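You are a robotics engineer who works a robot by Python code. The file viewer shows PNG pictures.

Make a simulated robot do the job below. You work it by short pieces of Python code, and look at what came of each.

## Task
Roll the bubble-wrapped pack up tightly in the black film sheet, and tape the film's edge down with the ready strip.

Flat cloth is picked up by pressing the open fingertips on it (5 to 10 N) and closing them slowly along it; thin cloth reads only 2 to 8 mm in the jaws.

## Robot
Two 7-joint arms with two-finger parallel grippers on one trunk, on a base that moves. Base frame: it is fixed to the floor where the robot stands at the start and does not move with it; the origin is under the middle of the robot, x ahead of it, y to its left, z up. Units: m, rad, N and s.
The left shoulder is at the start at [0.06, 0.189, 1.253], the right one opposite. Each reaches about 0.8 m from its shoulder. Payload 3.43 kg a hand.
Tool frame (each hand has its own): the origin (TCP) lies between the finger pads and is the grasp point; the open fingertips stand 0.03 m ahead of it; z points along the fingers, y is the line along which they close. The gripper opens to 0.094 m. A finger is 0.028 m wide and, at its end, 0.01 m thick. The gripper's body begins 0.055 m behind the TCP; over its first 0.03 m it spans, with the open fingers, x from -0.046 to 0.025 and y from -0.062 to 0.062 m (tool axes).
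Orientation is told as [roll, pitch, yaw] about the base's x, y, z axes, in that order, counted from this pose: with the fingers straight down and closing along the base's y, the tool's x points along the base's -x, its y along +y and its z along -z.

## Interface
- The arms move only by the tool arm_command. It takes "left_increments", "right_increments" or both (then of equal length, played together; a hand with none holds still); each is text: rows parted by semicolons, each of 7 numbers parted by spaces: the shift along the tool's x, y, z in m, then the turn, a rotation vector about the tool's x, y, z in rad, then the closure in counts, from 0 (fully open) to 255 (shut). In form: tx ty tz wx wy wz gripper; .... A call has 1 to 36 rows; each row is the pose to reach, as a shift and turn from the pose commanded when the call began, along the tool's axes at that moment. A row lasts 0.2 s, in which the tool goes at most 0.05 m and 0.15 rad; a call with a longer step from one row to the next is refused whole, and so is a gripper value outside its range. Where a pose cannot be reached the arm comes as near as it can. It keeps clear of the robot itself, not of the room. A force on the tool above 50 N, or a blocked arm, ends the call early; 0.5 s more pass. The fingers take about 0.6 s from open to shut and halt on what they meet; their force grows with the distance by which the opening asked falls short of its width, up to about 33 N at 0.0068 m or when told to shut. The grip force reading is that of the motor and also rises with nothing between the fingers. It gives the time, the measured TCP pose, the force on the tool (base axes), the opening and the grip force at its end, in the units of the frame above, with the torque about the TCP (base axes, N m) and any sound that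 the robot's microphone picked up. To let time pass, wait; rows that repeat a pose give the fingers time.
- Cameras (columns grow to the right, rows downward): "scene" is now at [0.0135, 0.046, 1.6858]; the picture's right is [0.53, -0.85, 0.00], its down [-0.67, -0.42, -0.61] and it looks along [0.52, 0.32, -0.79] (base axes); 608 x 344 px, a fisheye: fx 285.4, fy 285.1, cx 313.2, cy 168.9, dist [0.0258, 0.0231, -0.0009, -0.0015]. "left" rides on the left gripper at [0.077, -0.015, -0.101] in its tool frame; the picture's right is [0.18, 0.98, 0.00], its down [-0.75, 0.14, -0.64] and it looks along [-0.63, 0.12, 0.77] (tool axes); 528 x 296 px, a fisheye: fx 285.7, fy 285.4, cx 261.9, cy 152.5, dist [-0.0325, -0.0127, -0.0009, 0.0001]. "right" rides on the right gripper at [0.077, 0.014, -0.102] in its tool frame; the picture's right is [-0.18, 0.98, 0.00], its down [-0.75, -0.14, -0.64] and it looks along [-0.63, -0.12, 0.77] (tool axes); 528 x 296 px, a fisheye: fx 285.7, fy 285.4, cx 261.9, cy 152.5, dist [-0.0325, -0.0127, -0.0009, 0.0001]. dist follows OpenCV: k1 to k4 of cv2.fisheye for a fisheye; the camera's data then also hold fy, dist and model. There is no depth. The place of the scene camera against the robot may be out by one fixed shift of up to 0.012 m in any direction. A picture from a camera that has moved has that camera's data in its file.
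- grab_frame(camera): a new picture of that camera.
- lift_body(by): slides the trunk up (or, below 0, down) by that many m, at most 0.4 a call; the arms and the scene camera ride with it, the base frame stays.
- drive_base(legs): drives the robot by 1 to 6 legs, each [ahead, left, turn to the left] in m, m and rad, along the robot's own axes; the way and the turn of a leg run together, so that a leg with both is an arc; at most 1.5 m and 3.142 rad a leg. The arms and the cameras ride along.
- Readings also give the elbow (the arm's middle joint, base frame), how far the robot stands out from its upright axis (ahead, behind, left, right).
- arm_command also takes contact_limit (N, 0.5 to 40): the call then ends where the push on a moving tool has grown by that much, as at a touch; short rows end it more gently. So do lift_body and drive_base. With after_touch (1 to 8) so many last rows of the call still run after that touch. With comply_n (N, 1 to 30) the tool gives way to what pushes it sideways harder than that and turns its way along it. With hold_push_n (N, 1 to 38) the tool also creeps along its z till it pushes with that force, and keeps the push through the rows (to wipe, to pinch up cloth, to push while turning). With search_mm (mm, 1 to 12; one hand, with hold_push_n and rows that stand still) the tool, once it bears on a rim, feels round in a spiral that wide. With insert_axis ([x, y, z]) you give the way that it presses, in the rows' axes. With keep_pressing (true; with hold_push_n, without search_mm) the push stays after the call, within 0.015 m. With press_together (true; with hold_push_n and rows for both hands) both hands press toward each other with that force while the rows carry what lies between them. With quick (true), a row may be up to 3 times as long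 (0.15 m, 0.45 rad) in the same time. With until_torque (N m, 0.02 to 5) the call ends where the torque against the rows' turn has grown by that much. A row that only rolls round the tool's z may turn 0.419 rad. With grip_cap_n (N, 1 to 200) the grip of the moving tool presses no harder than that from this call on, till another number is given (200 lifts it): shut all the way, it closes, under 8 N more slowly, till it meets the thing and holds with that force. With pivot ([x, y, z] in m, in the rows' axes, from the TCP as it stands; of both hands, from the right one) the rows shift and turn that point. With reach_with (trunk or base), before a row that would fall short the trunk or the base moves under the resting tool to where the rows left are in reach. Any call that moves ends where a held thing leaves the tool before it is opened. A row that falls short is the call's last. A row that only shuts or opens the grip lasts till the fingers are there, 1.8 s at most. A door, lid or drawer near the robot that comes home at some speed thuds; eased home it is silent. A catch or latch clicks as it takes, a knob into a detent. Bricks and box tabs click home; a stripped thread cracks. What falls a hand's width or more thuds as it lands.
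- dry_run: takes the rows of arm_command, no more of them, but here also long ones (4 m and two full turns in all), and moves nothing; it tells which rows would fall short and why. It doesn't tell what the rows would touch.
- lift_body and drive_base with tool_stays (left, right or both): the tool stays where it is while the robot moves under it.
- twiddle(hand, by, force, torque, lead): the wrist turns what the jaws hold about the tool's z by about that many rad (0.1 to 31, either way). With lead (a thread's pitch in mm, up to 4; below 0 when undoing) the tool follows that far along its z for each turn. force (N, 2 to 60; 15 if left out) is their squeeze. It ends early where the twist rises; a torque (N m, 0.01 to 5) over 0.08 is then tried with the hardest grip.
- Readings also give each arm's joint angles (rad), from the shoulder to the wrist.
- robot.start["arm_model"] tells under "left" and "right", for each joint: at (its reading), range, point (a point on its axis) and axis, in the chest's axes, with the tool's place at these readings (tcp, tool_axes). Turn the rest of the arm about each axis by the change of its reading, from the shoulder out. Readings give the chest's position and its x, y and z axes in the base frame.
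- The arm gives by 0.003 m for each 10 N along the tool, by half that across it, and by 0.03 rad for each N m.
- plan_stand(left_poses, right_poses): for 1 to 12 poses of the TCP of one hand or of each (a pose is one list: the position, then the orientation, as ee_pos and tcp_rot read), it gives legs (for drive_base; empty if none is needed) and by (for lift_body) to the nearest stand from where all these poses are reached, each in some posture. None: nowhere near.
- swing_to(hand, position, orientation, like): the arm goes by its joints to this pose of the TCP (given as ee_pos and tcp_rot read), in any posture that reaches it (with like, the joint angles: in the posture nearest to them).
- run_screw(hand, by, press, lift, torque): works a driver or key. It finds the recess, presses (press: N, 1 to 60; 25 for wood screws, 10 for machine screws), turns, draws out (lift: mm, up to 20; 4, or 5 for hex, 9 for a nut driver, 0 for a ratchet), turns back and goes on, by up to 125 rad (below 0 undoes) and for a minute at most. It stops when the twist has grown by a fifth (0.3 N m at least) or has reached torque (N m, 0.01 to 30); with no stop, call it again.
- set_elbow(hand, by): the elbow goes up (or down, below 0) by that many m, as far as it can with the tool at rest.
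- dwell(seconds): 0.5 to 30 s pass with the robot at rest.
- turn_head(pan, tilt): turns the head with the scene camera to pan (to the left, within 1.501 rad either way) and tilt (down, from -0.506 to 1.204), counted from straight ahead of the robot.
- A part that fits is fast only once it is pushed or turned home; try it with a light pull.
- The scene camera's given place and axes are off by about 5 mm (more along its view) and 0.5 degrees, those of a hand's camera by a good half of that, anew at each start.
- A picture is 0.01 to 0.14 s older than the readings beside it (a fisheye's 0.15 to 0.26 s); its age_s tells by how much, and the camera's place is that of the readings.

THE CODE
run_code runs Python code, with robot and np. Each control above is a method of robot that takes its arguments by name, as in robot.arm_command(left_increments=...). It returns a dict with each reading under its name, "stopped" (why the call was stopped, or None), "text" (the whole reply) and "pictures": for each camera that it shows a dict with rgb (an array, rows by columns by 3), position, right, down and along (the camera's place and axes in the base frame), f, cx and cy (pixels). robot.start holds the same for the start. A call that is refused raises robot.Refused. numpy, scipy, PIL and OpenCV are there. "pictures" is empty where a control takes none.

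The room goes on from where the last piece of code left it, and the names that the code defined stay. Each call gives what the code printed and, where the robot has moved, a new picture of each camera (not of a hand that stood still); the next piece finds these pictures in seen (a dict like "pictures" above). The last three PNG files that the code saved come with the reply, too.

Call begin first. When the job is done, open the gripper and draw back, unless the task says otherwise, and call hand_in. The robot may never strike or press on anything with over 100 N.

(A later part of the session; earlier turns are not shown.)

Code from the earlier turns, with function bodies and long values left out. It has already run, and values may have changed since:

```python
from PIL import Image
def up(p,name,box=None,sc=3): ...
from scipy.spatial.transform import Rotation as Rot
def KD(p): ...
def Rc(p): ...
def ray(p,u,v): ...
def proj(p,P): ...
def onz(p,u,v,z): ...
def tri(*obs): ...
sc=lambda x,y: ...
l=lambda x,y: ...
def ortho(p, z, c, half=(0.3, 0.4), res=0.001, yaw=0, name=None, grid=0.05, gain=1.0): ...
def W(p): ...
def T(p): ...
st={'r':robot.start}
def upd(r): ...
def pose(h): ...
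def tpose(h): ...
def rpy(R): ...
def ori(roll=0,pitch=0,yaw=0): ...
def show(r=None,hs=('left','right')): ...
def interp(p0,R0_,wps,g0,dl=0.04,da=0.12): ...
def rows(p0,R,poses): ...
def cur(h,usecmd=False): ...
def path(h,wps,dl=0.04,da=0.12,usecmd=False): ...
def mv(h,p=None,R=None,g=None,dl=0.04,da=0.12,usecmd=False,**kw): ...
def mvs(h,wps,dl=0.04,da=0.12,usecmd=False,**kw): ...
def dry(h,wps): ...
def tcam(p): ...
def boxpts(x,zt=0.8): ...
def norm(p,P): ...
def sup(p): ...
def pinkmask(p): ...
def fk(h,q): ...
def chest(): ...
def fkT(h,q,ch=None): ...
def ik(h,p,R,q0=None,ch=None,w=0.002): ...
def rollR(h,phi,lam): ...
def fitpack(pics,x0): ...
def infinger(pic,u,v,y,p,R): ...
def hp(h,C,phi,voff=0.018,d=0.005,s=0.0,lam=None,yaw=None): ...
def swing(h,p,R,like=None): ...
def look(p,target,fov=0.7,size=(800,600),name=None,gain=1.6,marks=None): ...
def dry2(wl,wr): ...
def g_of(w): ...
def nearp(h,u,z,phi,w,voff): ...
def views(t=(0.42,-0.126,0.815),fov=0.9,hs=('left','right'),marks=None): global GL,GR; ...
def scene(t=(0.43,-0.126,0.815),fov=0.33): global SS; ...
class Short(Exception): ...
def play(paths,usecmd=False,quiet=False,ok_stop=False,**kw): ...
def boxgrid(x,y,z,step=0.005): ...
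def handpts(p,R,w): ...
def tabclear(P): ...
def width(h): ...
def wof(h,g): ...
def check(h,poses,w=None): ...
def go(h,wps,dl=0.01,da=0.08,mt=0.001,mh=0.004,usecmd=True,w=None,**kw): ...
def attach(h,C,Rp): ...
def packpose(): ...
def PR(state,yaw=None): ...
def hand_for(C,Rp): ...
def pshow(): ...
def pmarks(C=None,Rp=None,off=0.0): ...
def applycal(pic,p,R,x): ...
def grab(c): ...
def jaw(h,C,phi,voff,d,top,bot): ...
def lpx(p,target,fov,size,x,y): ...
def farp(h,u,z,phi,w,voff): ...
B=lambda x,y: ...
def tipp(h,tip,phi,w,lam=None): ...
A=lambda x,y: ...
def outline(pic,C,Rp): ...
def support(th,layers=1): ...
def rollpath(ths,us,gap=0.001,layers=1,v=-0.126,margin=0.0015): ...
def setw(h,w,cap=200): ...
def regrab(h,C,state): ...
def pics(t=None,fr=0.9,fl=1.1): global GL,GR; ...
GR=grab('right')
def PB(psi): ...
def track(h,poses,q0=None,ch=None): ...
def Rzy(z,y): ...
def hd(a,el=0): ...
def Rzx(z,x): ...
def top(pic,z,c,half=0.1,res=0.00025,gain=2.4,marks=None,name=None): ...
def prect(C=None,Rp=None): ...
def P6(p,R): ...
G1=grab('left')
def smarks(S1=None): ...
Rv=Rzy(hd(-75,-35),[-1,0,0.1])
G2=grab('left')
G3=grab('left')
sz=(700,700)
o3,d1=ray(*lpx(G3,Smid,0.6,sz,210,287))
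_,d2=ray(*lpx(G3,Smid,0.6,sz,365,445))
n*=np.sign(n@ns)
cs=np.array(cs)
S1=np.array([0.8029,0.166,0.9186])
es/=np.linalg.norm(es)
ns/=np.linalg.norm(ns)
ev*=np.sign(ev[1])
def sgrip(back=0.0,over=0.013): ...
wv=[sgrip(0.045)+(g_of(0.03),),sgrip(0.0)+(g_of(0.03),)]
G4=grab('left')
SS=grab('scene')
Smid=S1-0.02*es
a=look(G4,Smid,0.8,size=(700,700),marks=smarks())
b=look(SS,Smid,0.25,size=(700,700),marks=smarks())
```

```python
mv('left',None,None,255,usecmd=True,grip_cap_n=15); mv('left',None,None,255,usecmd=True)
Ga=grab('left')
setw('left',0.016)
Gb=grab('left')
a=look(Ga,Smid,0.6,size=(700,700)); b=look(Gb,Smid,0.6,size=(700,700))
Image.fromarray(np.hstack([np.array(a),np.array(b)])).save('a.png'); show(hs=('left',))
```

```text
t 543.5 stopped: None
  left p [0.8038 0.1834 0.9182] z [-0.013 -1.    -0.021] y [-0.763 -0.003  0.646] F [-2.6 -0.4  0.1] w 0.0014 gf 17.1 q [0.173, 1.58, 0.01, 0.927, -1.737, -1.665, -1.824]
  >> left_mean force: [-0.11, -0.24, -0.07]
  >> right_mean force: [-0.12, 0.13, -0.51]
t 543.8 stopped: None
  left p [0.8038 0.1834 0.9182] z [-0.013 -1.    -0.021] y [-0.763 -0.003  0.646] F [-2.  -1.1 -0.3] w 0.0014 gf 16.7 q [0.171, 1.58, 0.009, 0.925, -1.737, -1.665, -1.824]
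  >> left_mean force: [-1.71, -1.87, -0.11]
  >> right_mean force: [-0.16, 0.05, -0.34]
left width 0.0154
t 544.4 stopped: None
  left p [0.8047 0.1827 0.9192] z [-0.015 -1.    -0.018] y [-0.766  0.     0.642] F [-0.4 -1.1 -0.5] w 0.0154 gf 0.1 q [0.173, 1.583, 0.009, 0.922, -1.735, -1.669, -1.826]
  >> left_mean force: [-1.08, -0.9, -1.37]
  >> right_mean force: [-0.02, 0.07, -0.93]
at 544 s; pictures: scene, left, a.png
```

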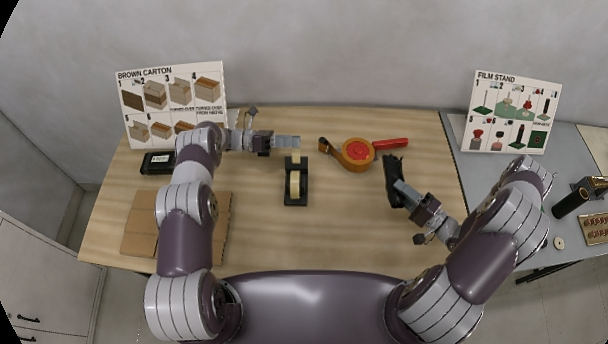

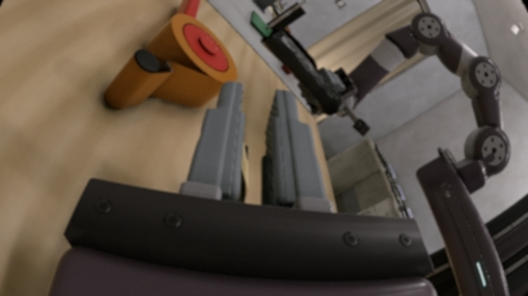

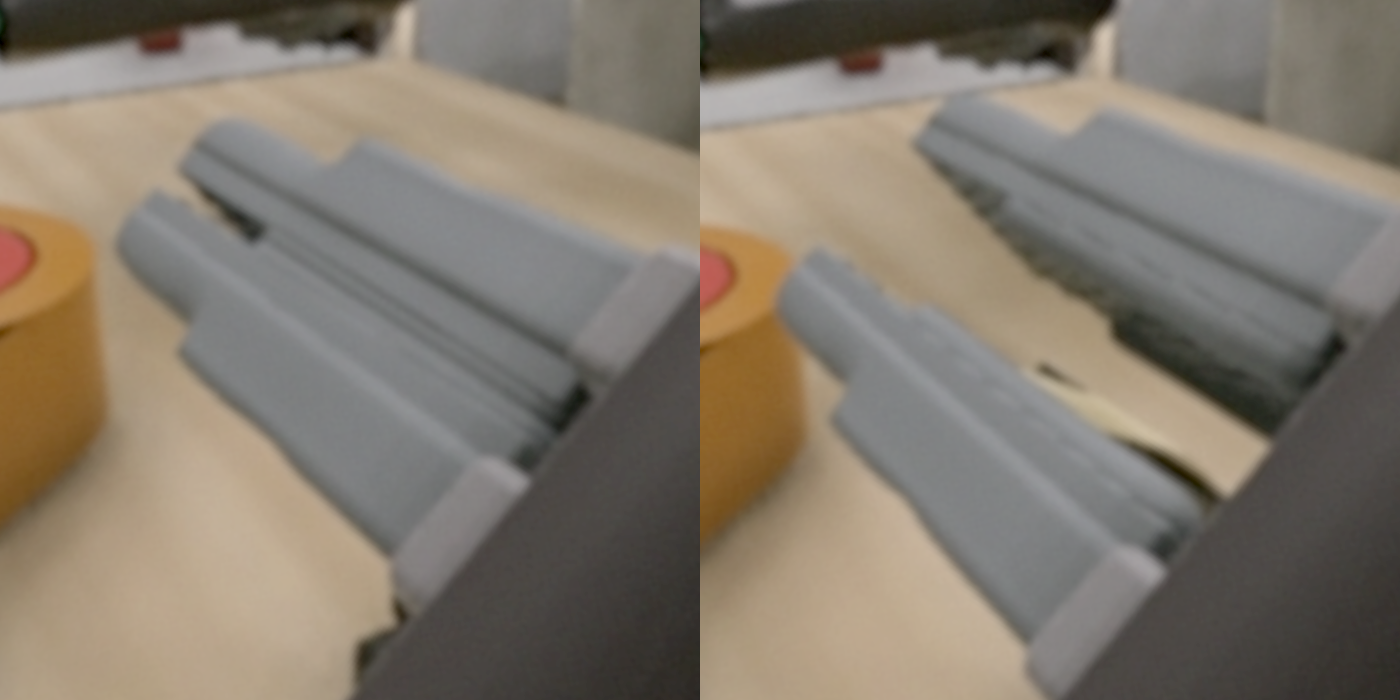

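```python
mv('left',None,None,255,usecmd=True,grip_cap_n=15,quiet=True)
def lay(C,psi,x=-0.03,h=0.017,a=0.011,th=0):
    """left pose: strip's exit point at (x,h,a) in the roll's frame; th = strip pitched down (deg)"""
    Rp=PB(psi); ex=Rp[:,0]; ea=Rp[:,1]; up_=np.array([0,0,1.]); t=np.radians(th)
    dirn=np.cos(t)*ex-np.sin(t)*up_
    R=Rzx(-ea,-dirn); E=np.asarray(C)+x*ex+h*up_+a*ea
    return E-0.014*dirn+0.016*ea,R
print(lay([0,0,0],180)[1].round(2), tpose('left')[1].round(2))
qR=st['r']['right_joint angles']; qL=st['r']['left_joint angles']
for cz in (1.16,1.24):
  for du in (0.30,0.38):
    for psi in (150,160,170):
        ch=(np.array([0.2,0.0,cz]),np.eye(3)); C=np.array([0.2+du,0.0,0.91])
        p,R,_=hand_for(C,PB(psi)); q,e=ik('right',p,R,q0=[0,1.2,0.4,1.5,-1.8,-1.6,1.2],ch=ch,w=0.0003)
        q2,e2=ik('left',*lay(C,psi),q0=[0,1.2,0.4,1.5,-1.8,-1.6,-1.8],ch=ch,w=0.0003)
        print(cz,du,psi,'R',round(e,3),q.round(2),'L',round(e2,3),q2.round(2))
```

```text
[[ 1. -0. -0.]
 [-0.  0. -1.]
 [ 0.  1. -0.]] [[ 0.64 -0.77 -0.02]
 [-0.03  0.   -1.  ]
 [ 0.77  0.64 -0.02]]
1.16 0.3 150 R 0.0 [ 0.16  1.16  0.46  1.66 -2.01 -1.52  1.45] L 0.0 [-0.02  1.23  0.3   1.42 -2.06 -1.66 -1.4 ]
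1.16 0.3 160 R 0.0 [ 0.1   1.2   0.39  1.56 -2.13 -1.57  1.57] L 0.0 [ 0.04  1.17  0.36  1.53 -1.96 -1.6  -1.5 ]
1.16 0.3 170 R 0.0 [ 0.04  1.25  0.33  1.44 -2.24 -1.65  1.66] L 0.0 [ 0.1   1.13  0.42  1.64 -1.85 -1.56 -1.61]
1.16 0.38 150 R 0.0 [ 0.13  1.27  0.31  1.43 -1.98 -1.63  1.69] L 0.0 [-0.02  1.44  0.13  1.08 -2.02 -1.8  -1.13]
1.16 0.38 160 R 0.0 [ 0.08  1.34  0.24  1.29 -2.09 -1.71  1.81] L 0.0 [ 0.03  1.34  0.21  1.24 -1.93 -1.7  -1.23]
1.16 0.38 170 R 0.0 [ 0.03  1.44  0.16  1.13 -2.19 -1.83  1.91] L 0.0 [ 0.08  1.25  0.28  1.38 -1.82 -1.63 -1.35]
1.24 0.3 150 R 0.0 [ 0.16  1.45  0.41  1.41 -2.01 -1.52  1.46] L 0.0 [-0.02  1.52  0.25  1.18 -2.06 -1.67 -1.39]
1.24 0.3 160 R 0.0 [ 0.1   1.49  0.34  1.31 -2.13 -1.58  1.58] L 0.0 [ 0.04  1.45  0.32  1.29 -1.96 -1.6  -1.5 ]
1.24 0.3 170 R 0.0 [ 0.04  1.55  0.27  1.19 -2.24 -1.66  1.68] L 0.0 [ 0.1   1.4   0.4   1.39 -1.85 -1.56 -1.61]
1.24 0.38 150 R 0.0 [ 0.13  1.56  0.25  1.18 -1.98 -1.64  1.71] L 0.0 [-0.02  1.78  0.02  0.77 -2.01 -1.83 -1.06]
1.24 0.38 160 R 0.0 [ 0.08  1.65  0.16  1.02 -2.09 -1.73  1.84] L 0.0 [ 0.03  1.64  0.13  0.98 -1.93 -1.71 -1.2 ]
1.24 0.38 170 R 0.0 [ 0.03  1.78  0.06  0.83 -2.18 -1.86  1.96] L 0.0 [ 0.08  1.54  0.23  1.13 -1.82 -1.63 -1.33]
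at 546 s; pictures: scene, left
```

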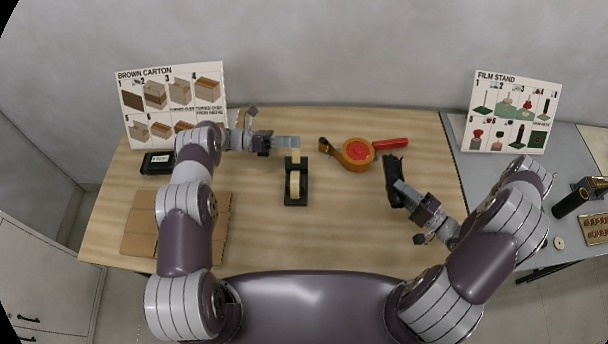

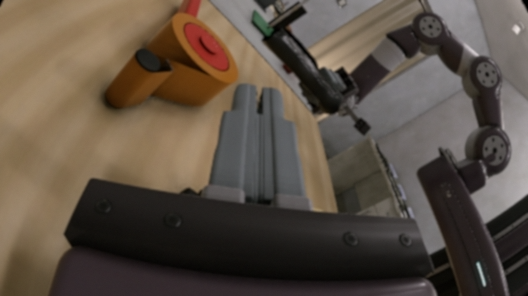

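```python
pL,RL=cur('left',True); Lg=S1-0.051*es
def rotabout(p,R,c,axis,ang):
    M=Rot.from_rotvec(np.asarray(axis)*np.radians(ang)).as_matrix(); return c+M@(p-c),M@R
w1=[rotabout(pL-0.001*es,RL,Lg,-ev,a)+(255,) for a in (20,40,55)]
print(w1[-1][0],w1[-1][1].round(2))
dry('left',w1); go('left',w1,dl=0.005,da=0.08,contact_limit=6)
p,R=cur('left',True)
for i in range(1,7):
    r=mv('left',p+0.004*i*R[:,0],R,255,usecmd=True,quiet=True,contact_limit=8)
    print(i,T(r['left_wrist_force']).round(1),r['left_gripper_width'],r['stopped'])
    if r['stopped']: break
SS=grab('scene'); look(SS,Smid,0.3,size=(700,700),name='a.png'); show(hs=('left',))
```

```text
[0.7571 0.1824 0.929 ] [[-0.26 -0.97 -0.01]
 [-0.01  0.02 -1.  ]
 [ 0.97 -0.26 -0.02]]
every row is in reach
clear table 0.0484 hand 0.2667
t 549.7 stopped: None
  left p [0.7569 0.1815 0.9297] z [-0.009 -1.    -0.02 ] y [-0.966  0.014 -0.257] F [-0.8  0.7  1.3] w 0.0015 gf 16.6 q [0.19, 1.325, 0.243, 1.148, -1.765, -1.637, -2.986]
1 [-0.   1.2 -1.3] 0.0015 None
2 [ 0.6 -0.7 -1.5] 0.0015 None
3 [-0.6  0.5 -1.3] 0.0015 None
4 [ 0.1  0.4 -0.9] 0.0015 None
5 [ 0.1 -0.8 -0.8] 0.0015 None
6 [-0.3  0.7  0.2] 0.0015 None
t 554.4 stopped: None
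  left p [0.751  0.1828 0.9532] z [-0.01  -1.    -0.021] y [-0.966  0.015 -0.26 ] F [-0.3  0.7  0.2] w 0.0015 gf 17.3 q [0.194, 1.279, 0.19, 1.274, -1.768, -1.632, -3.014]
at 555 s; pictures: scene, left, a.png
```

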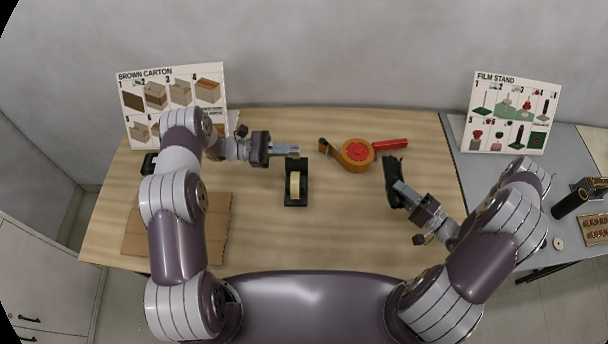

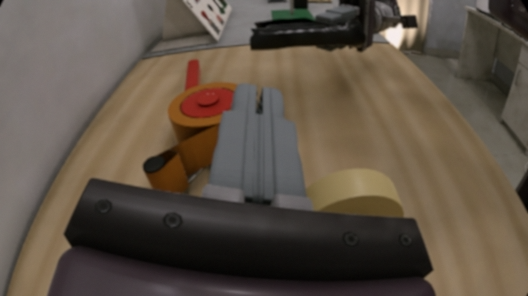

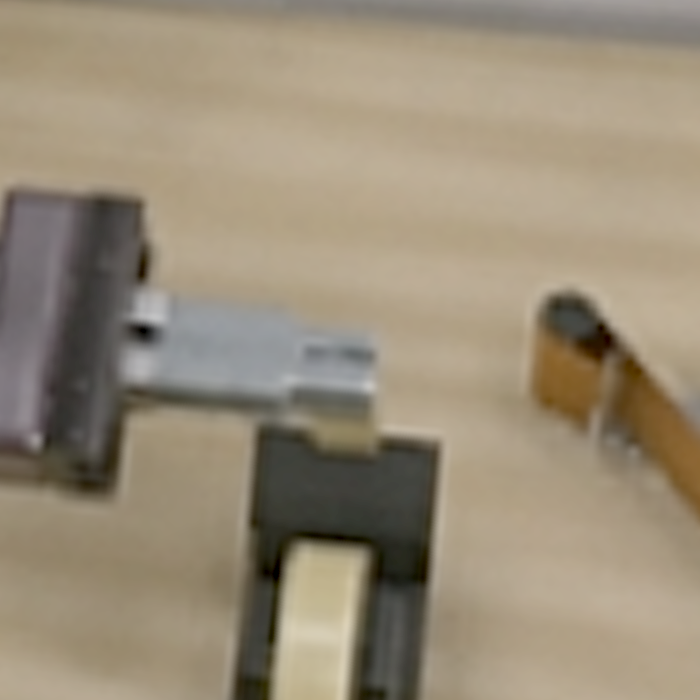

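```python
p,R=cur('left',True)
Rh=lay([0,0,0],170)[1]
w1=[(p+[0,0,0.04],rotabout(p,R,p,-ev,-15)[1],255),([0.68,0.27,1.01],Rh,255)]
dry('left',w1); go('left',w1,dl=0.015,da=0.08)
SS=grab('scene'); GL=grab('left'); p,R=tpose('left'); E=p+0.016*R[:,2]-0.014*R[:,0]
def stm(h='left',L=0.056):
    p,R=tpose(h); E=p+0.016*R[:,2]-0.014*R[:,0]
    return [np.array([E+0.012*R[:,2],E+0.012*R[:,2]-L*R[:,0],E-0.012*R[:,2]-L*R[:,0],E-0.012*R[:,2]])]
a=look(SS,E,0.35,size=(700,700),marks=stm()); b=look(GL,E-0.02*R[:,0],0.8,size=(700,700),marks=stm())
Image.fromarray(np.hstack([np.array(a),np.array(b)])).save('a.png')
```

```text
every row is in reach
clear table 0.1037 hand 0.2667
t 559.8 stopped: None
  left p [0.6791 0.2712 1.0083] z [-0.175 -0.985 -0.006] y [-0.001 -0.006  1.   ] F [ 0.   1.6 -0.7] w 0.0015 gf 16.7 q [0.4, 1.126, 0.138, 1.487, -2.115, -1.775, -1.243]
at 560 s; pictures: scene, left, a.png
```

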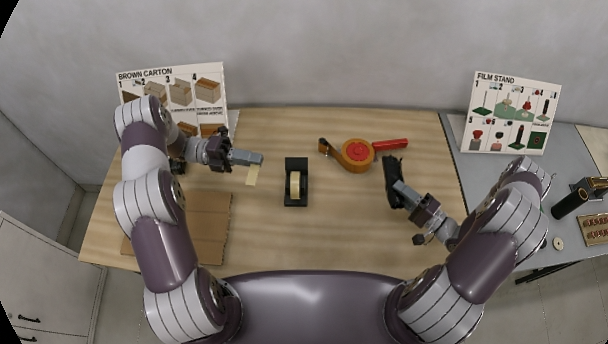

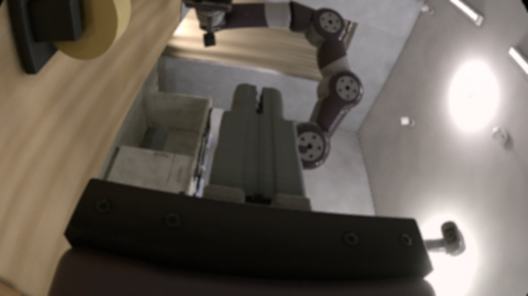

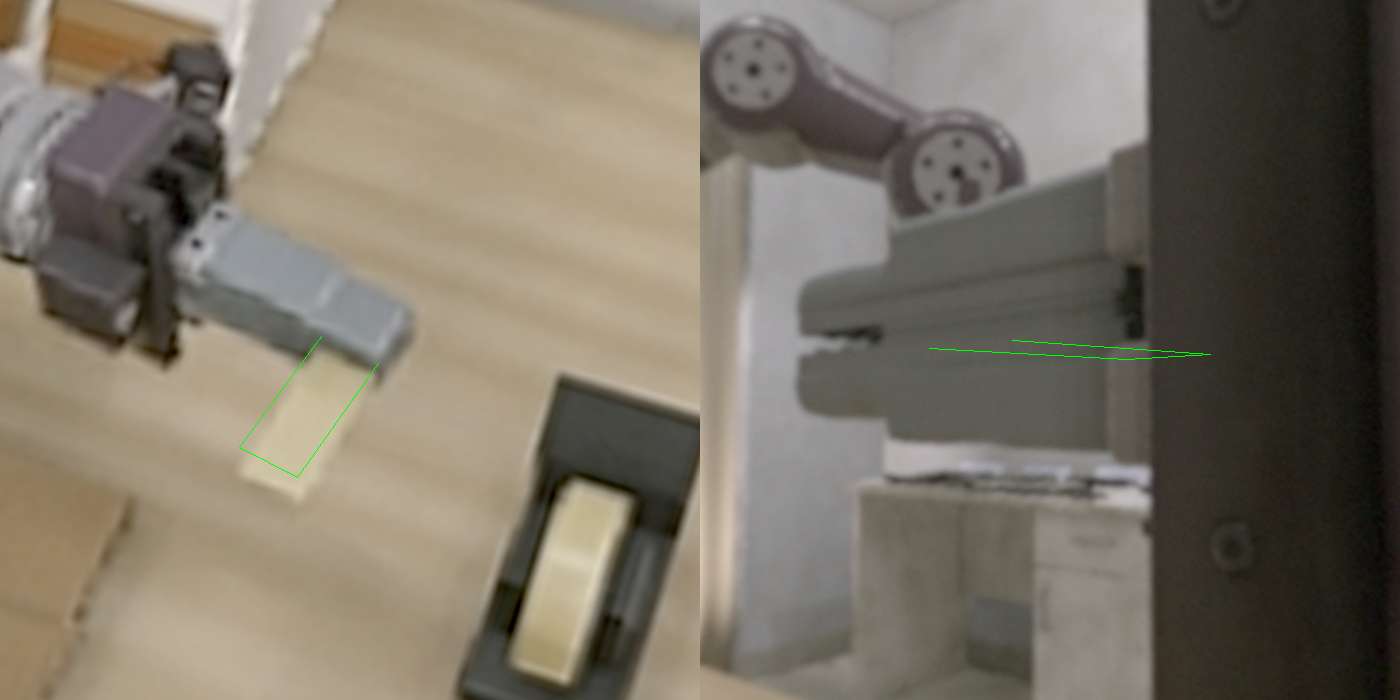

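```python
r=upd(robot.drive_base(legs=[[-0.08,-0.19,0.0]],tool_stays='right')); cmd={'left':None,'right':None}
show(); print(chest()[0]); C,Rp=packpose(); print(C,Rp.round(3))
CT=np.array([0.52,-0.09,0.90])
wr=[hand_for([0.60,-0.10,0.905],PB(115)),hand_for(CT,PB(158))]
dry('right',wr)
Q,e=track('right',path('right',wr,0.02,0.1)); print(e,Q[-1])
```

```text
t 565.1 stopped: None
  left p [0.6002 0.0811 1.0085] z [-0.175 -0.985 -0.004] y [-0.002 -0.004  1.   ] F [-0.2 -0.1  0.6] w 0.0015 gf 16.6 q [0.4, 1.126, 0.14, 1.489, -2.115, -1.775, -1.246]
  right p [ 0.639  -0.1303  0.9091] z [0.701 0.713 0.002] y [ 0.001 -0.004  1.   ] F [-0.4 -0.8  0.3] w 0.031 gf 8.3 q [0.033, 1.105, 0.606, 1.677, -0.838, -1.742, 1.389]
[ 0.1736 -0.0793  1.1654]
[ 0.6759 -0.1115  0.9088] [[ 0.011  1.    -0.004]
 [ 1.    -0.011 -0.001]
 [-0.001 -0.004 -1.   ]]
every row is in reach
5.430832530358273e-06 [ 0.1349  1.2766  0.387   1.3389 -2.1177 -1.6482  1.6898]
at 565 s; pictures: scene, left
```

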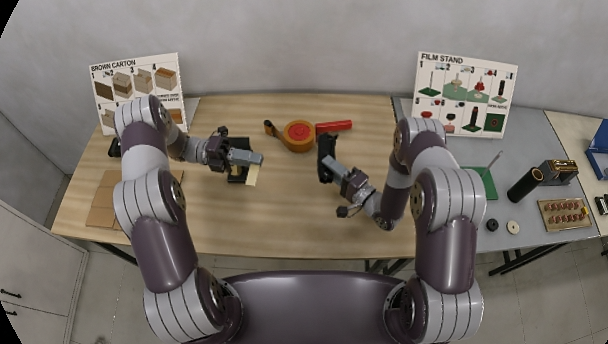

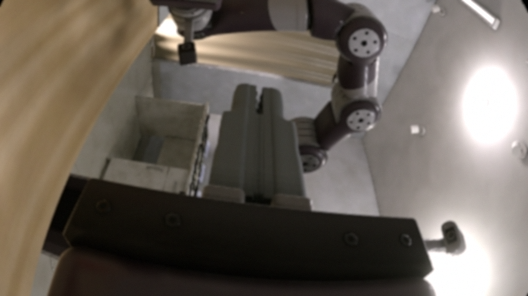

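```python
CT=np.array([0.47,-0.12,0.92]); PSI=165
wr=[hand_for([0.57,-0.12,0.915],PB(120)),hand_for(CT,PB(PSI))]
dry('right',wr); go('right',wr,dl=0.012,da=0.06)
C,Rp=packpose()
wl=[lay(C,PSI,x=-0.04,h=0.06,a=0.04)+(255,)]
dry('left',wl); go('left',wl,dl=0.015,da=0.08)
def tp(h=0.013,half=0.08):
    global SS,GR,GL
    C,Rp=packpose(); SS=grab('scene'); GR=grab('right'); GL=grab('left')
    a=top(SS,C[2]+h,C,half=half,res=half/350,gain=1.8,marks=prect())
    b=look(GR,C+0.01*Rp[:,1]+[0,0,0.01],0.8,size=(700,700),gain=2,marks=pmarks())
    c=look(GL,C+0.01*Rp[:,1]+[0,0,0.01],0.8,size=(700,700),gain=2)
    Image.fromarray(np.hstack([np.array(a),np.array(b)])).save('a.png'); c.save('b.png')
tp()
```

```text
every row is in reach
clear table 0.0474 hand 0.1654
t 570.2 stopped: None
  right p [ 0.4796 -0.1601  0.9207] z [-0.52   0.854  0.003] y [ 0.002 -0.003  1.   ] F [-0.9 -0.3 -1.6] w 0.0304 gf 9.7 q [0.192, 1.166, 0.44, 1.457, -2.302, -1.625, 1.628]
every row is in reach
clear table 0.1184 hand 0.0513
t 573.0 stopped: None
  left p [ 0.5362 -0.0812  0.9823] z [-0.257 -0.967  0.003] y [0.001 0.003 1.   ] F [ 0.2  0.3 -0.2] w 0.0015 gf 16.8 q [0.019, 1.037, 0.309, 1.707, -1.854, -1.599, -1.487]
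at 573 s; pictures: scene, right, left, a.png, b.png
```

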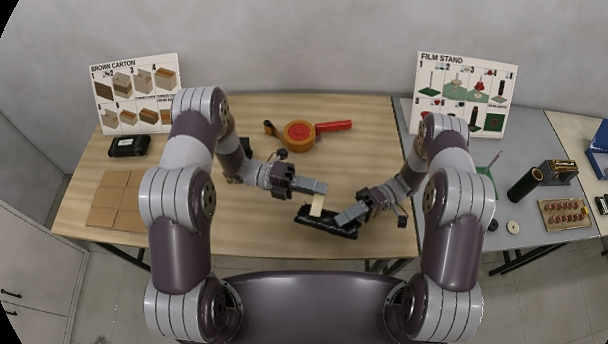

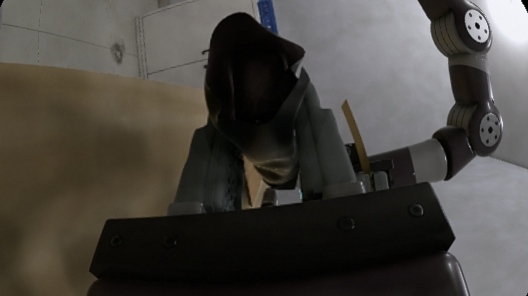

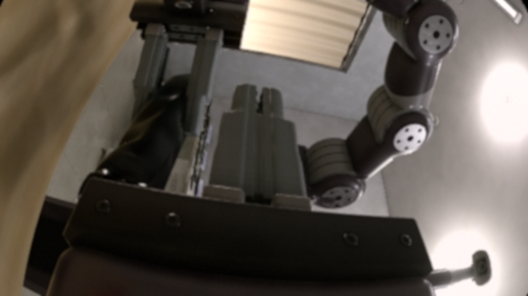

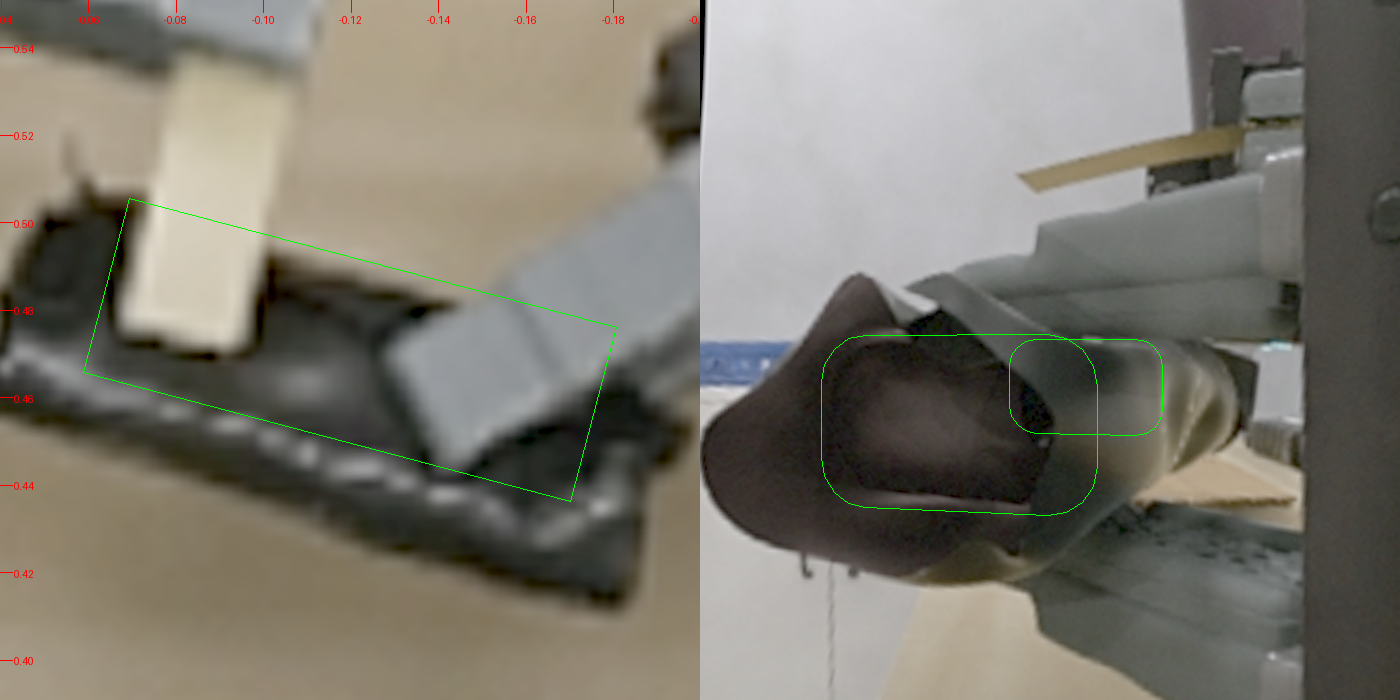

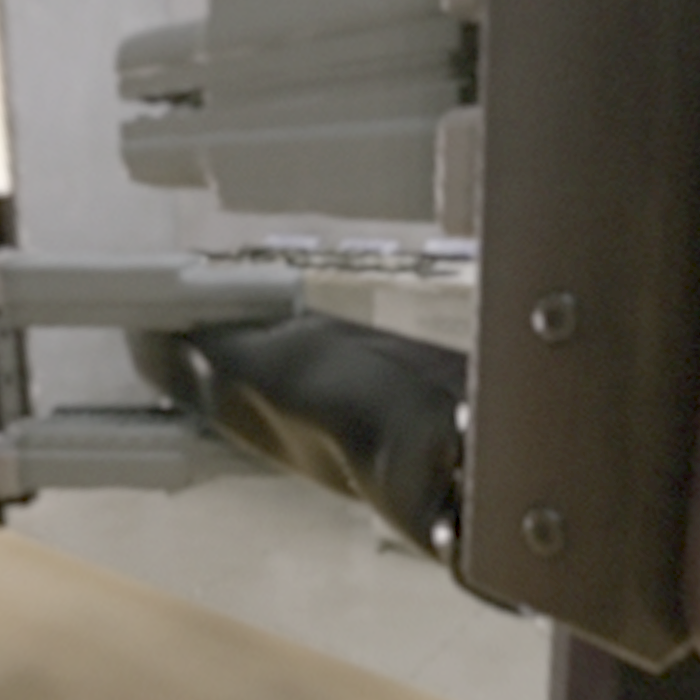

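```python
def fmarks(h):
    p,R=tpose(h); w=width(h); out=[]
    for sg in(-1,1):
        for y,z0,z1 in((w/2+0.010,0.01,0.03),(w/2+0.017,-0.05,0.01)):
            if (sg*R[2,1])>-0.3: out.append(np.array([[-0.014,sg*y,z0],[-0.014,sg*y,z1],[0.014,sg*y,z1],[0.014,sg*y,z0],[-0.014,sg*y,z0]])@R.T+p)
    return out
C,Rp=packpose()
look(SS,C+[0.02,0,0.01],0.32,size=(1100,900),gain=1.8,marks=fmarks('left')+fmarks('right')+pmarks()+stm(),name='a.png')
print(SS['position'])
```

```text
[ 0.1922 -0.0797  1.5921]
at 573 s; pictures: a.png
```

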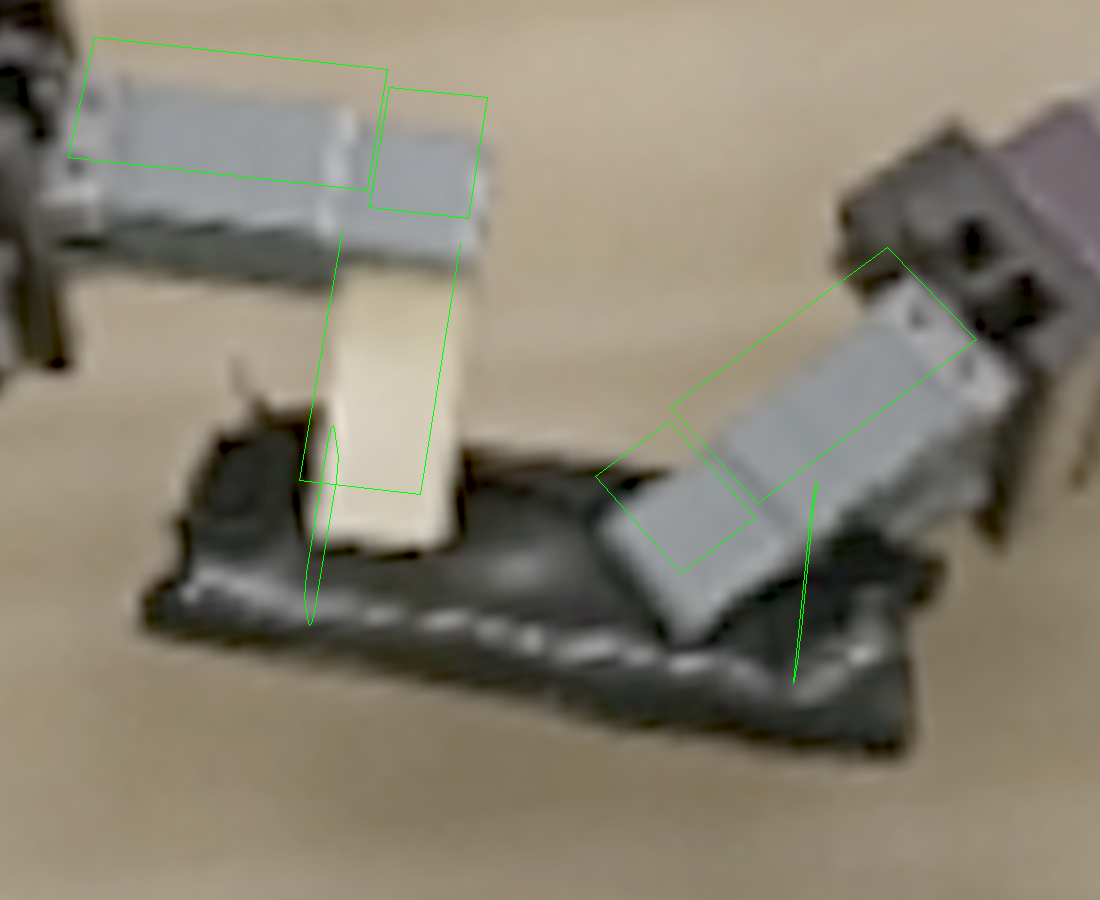

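```python
_grab0=grab
SOFF=0.0082*np.array([0.92,-0.13,0.38])+np.array([0,0.0006,0])
def grab(c):
    p=_grab0(c)
    if c=='scene': p=dict(p); p['position']=np.array(p['position'])+SOFF
    return p
C,Rp=packpose(); PSI=162.3
attach('right',C-0.001*Rp[:,0],PB(PSI)); C,Rp=packpose()
def lay2(x,h,a=0.011,th=0,dpsi=-4.8,g=255):
    C=CL; Rp=PB(PSI); E=C+x*Rp[:,0]+np.array([0,0,h])+a*Rp[:,1]
    return lay(E,PSI+dpsi,0,0,0,th)+(g,)
CL=C.copy()
wl=[lay2(-0.036,0.06),lay2(-0.036,0.036)]
dry('left',wl); go('left',wl,dl=0.006,da=0.05)
def tp(fov=0.26,marks=True):
    global SS,GR,GL
    C,Rp=packpose(); SS=grab('scene'); GR=grab('right'); GL=grab('left')
    a=look(SS,C+[0.01,0,0.01],fov,size=(800,700),gain=1.8,marks=(fmarks('left')+fmarks('right')+pmarks()) if marks else None)
    b=look(GR,C+0.01*Rp[:,1]+[0,0,0.01],0.8,size=(700,700),gain=2)
    c=look(GL,C+0.01*Rp[:,1]-0.015*Rp[:,0]+[0,0,0.01],0.7,size=(700,700),gain=2)
    Image.fromarray(np.hstack([np.array(c),np.array(b)])).save('b.png'); a.save('a.png')
tp()
```

```text
every row is in reach
clear table 0.0945 hand 0.0203
t 575.4 stopped: None
  left p [ 0.5285 -0.1127  0.9585] z [-0.383 -0.924 -0.001] y [-0.007  0.002  1.   ] F [ 0.4  1.  -0.2] w 0.0015 gf 17.1 q [-0.091, 1.134, 0.288, 1.585, -1.876, -1.611, -1.45]
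at 575 s; pictures: scene, left, b.png, a.png
```

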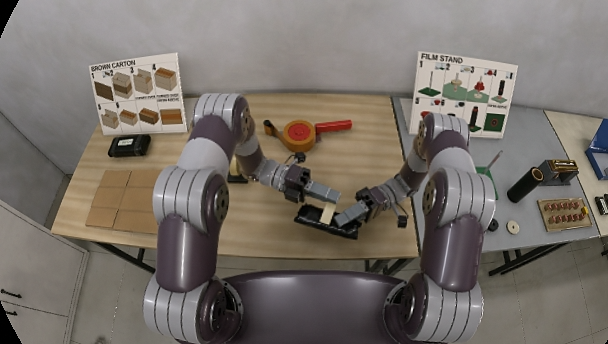

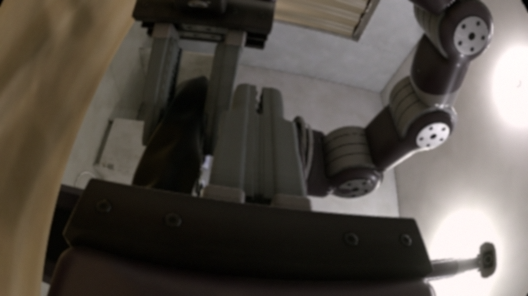

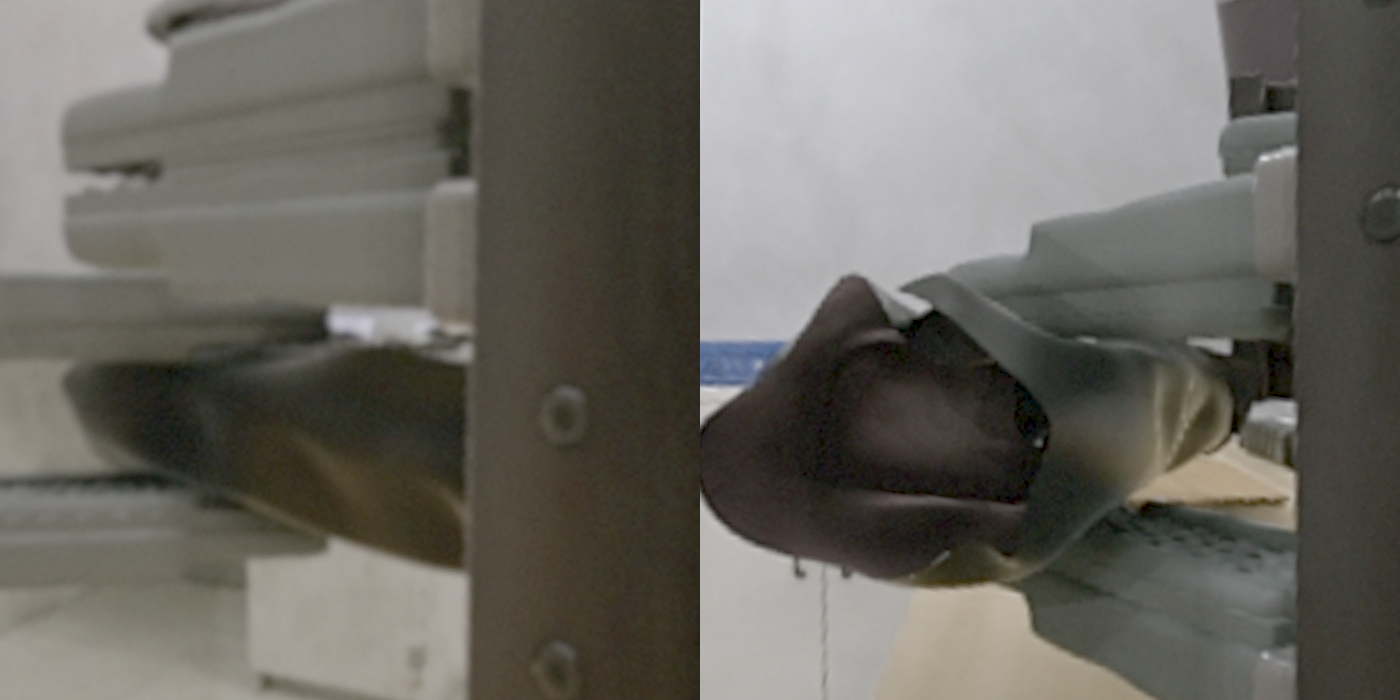

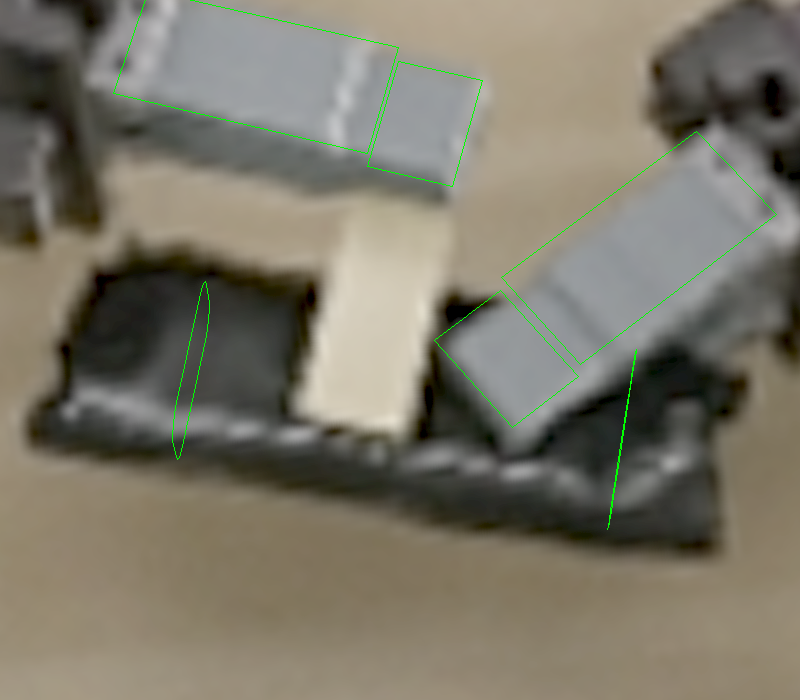

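```python
A0=0.013
wl=[lay2(-0.036,0.034,A0,dpsi=-3),lay2(-0.036,0.014,A0,dpsi=-3)]
go('left',wl,dl=0.002,da=0.05,contact_limit=4)
tp()
```

```text
clear table 0.0725 hand 0.0211
t 578.1 stopped: None
  left p [ 0.5291 -0.1094  0.9353] z [-0.353 -0.936  0.   ] y [-0.004  0.002  1.   ] F [ 0.7 -0.1 -0.5] w 0.0015 gf 16.9 q [-0.077, 1.194, 0.3, 1.543, -1.859, -1.6, -1.478]
at 578 s; pictures: scene, left, b.png, a.png
```

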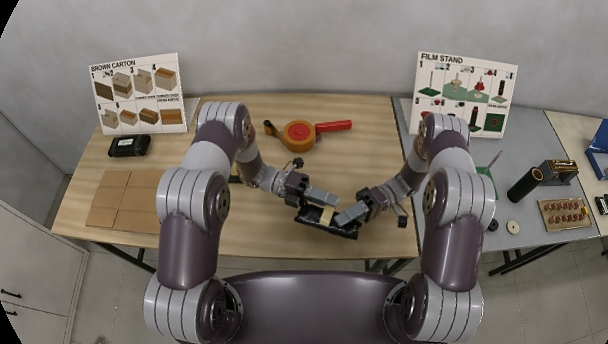

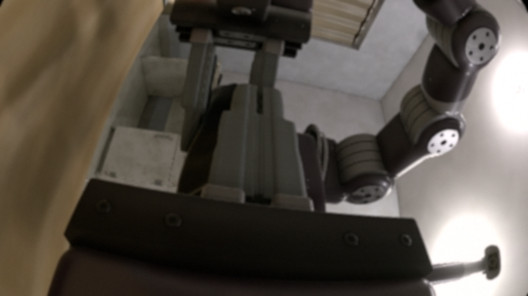

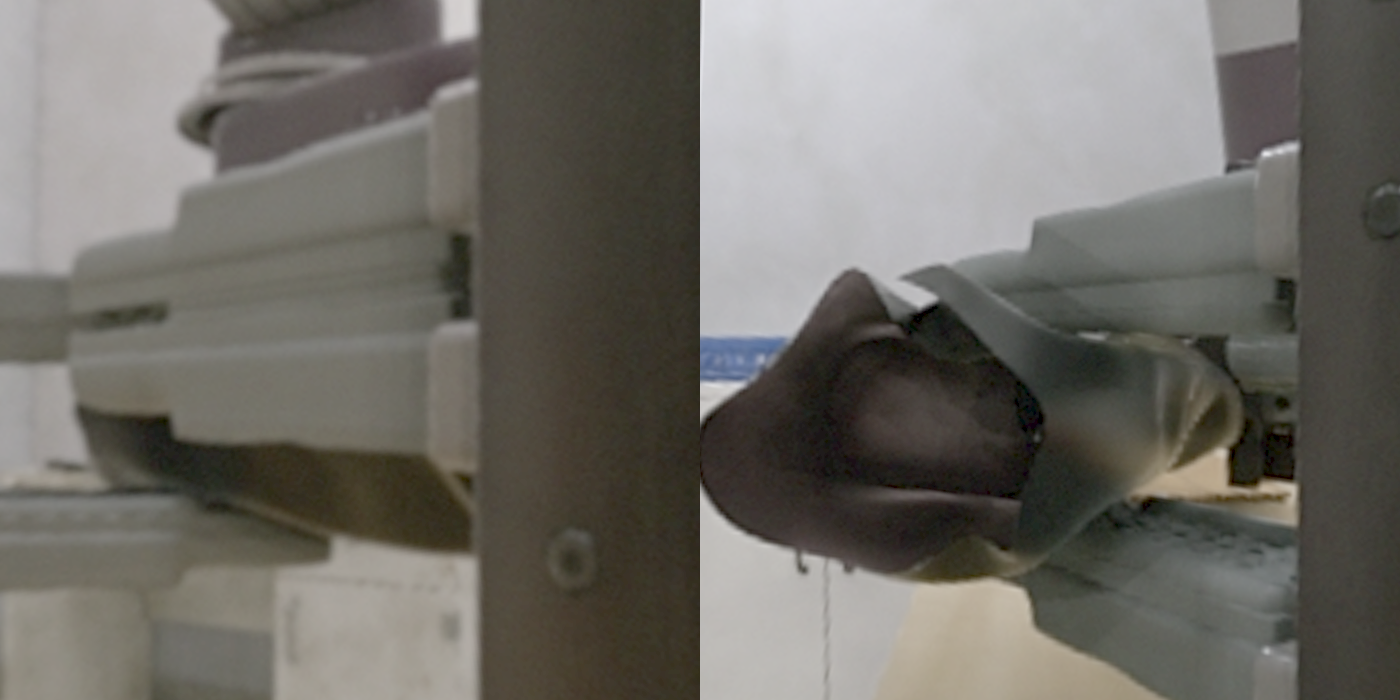

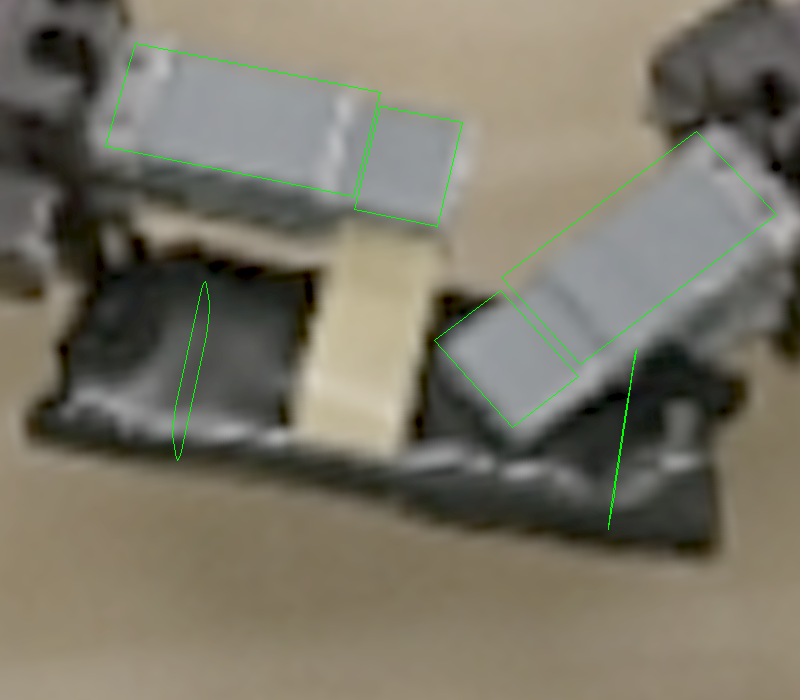

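```python
def layw(x,h,w,a=None,th=0,dpsi=-3):
    p,R,_=lay2(x,h,A0 if a is None else a,th,dpsi); return p+R[:,1]*w/2,R,g_of(w)
wl=[layw(-0.035,0.014,w) for w in np.arange(0.005,0.038,0.004)]
go('left',wl+[wl[-1]],dl=0.01,da=0.05,grip_cap_n=200)
tp()
```

```text
clear table 0.0750 hand 0.0218
t 580.2 stopped: None
  left p [ 0.5292 -0.1094  0.9539] z [-0.353 -0.936 -0.004] y [ 0.001 -0.005  1.   ] F [-0.2 -0.4 -0.3] w 0.0375 gf 0.3 q [-0.075, 1.131, 0.307, 1.595, -1.859, -1.597, -1.466]
at 580 s; pictures: scene, left, b.png, a.png
```

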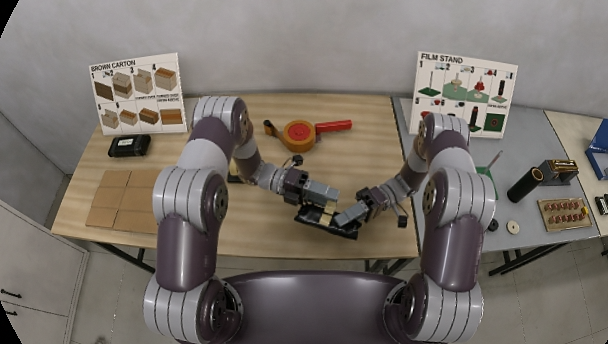

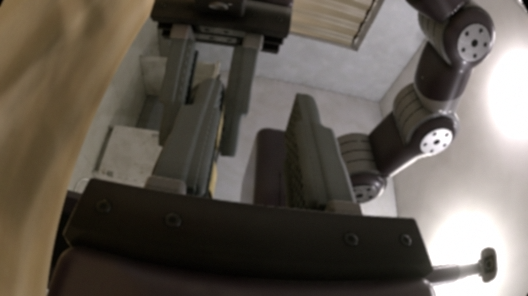

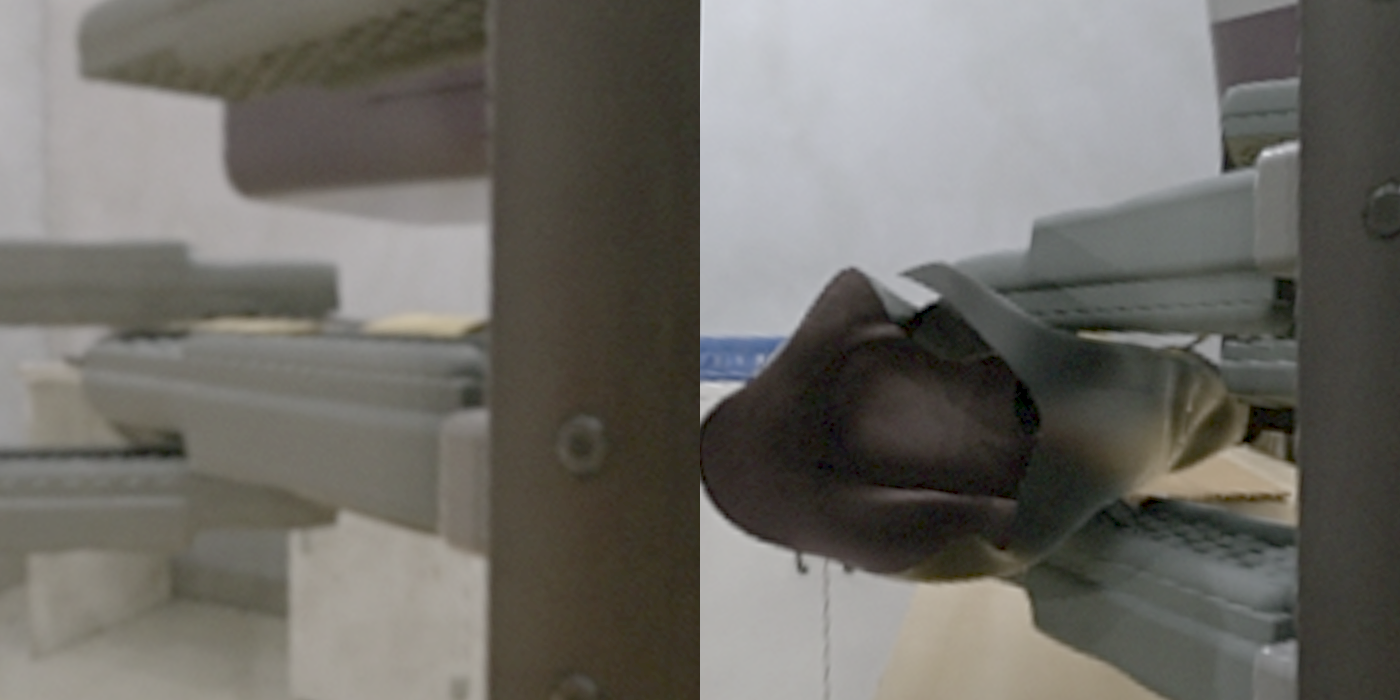

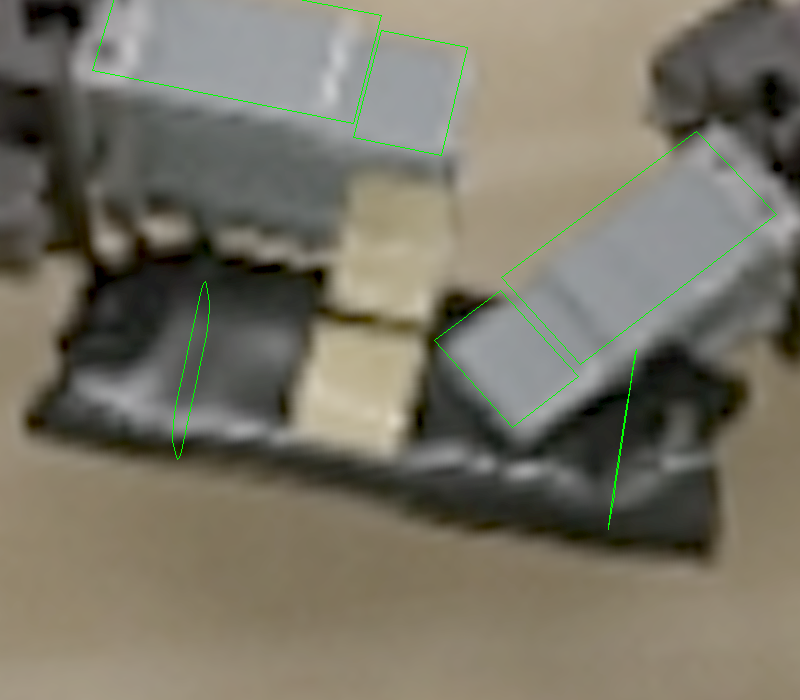

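```python
wl=[layw(-0.0335,0.007,0.037),layw(-0.0300,0.001,0.037)]
go('left',wl,dl=0.0015,da=0.05,contact_limit=3)
r=upd(robot.dwell(seconds=0.6)); print(T(r['left_wrist_force']),T(r['right_wrist_force']))
tp(marks=False)
```

```text
clear table 0.0780 hand 0.0193
t 582.5 stopped: None
  left p [ 0.5241 -0.1069  0.9404] z [-0.353 -0.936 -0.004] y [ 0.001 -0.005  1.   ] F [ 0.8  0.  -0.1] w 0.0375 gf 0.0 q [-0.072, 1.159, 0.319, 1.58, -1.862, -1.592, -1.491]
[-0.9495  0.8357 -0.4   ] [ 0.0105  0.5384 -0.2   ]
at 583 s; pictures: scene, left, b.png, a.png
```

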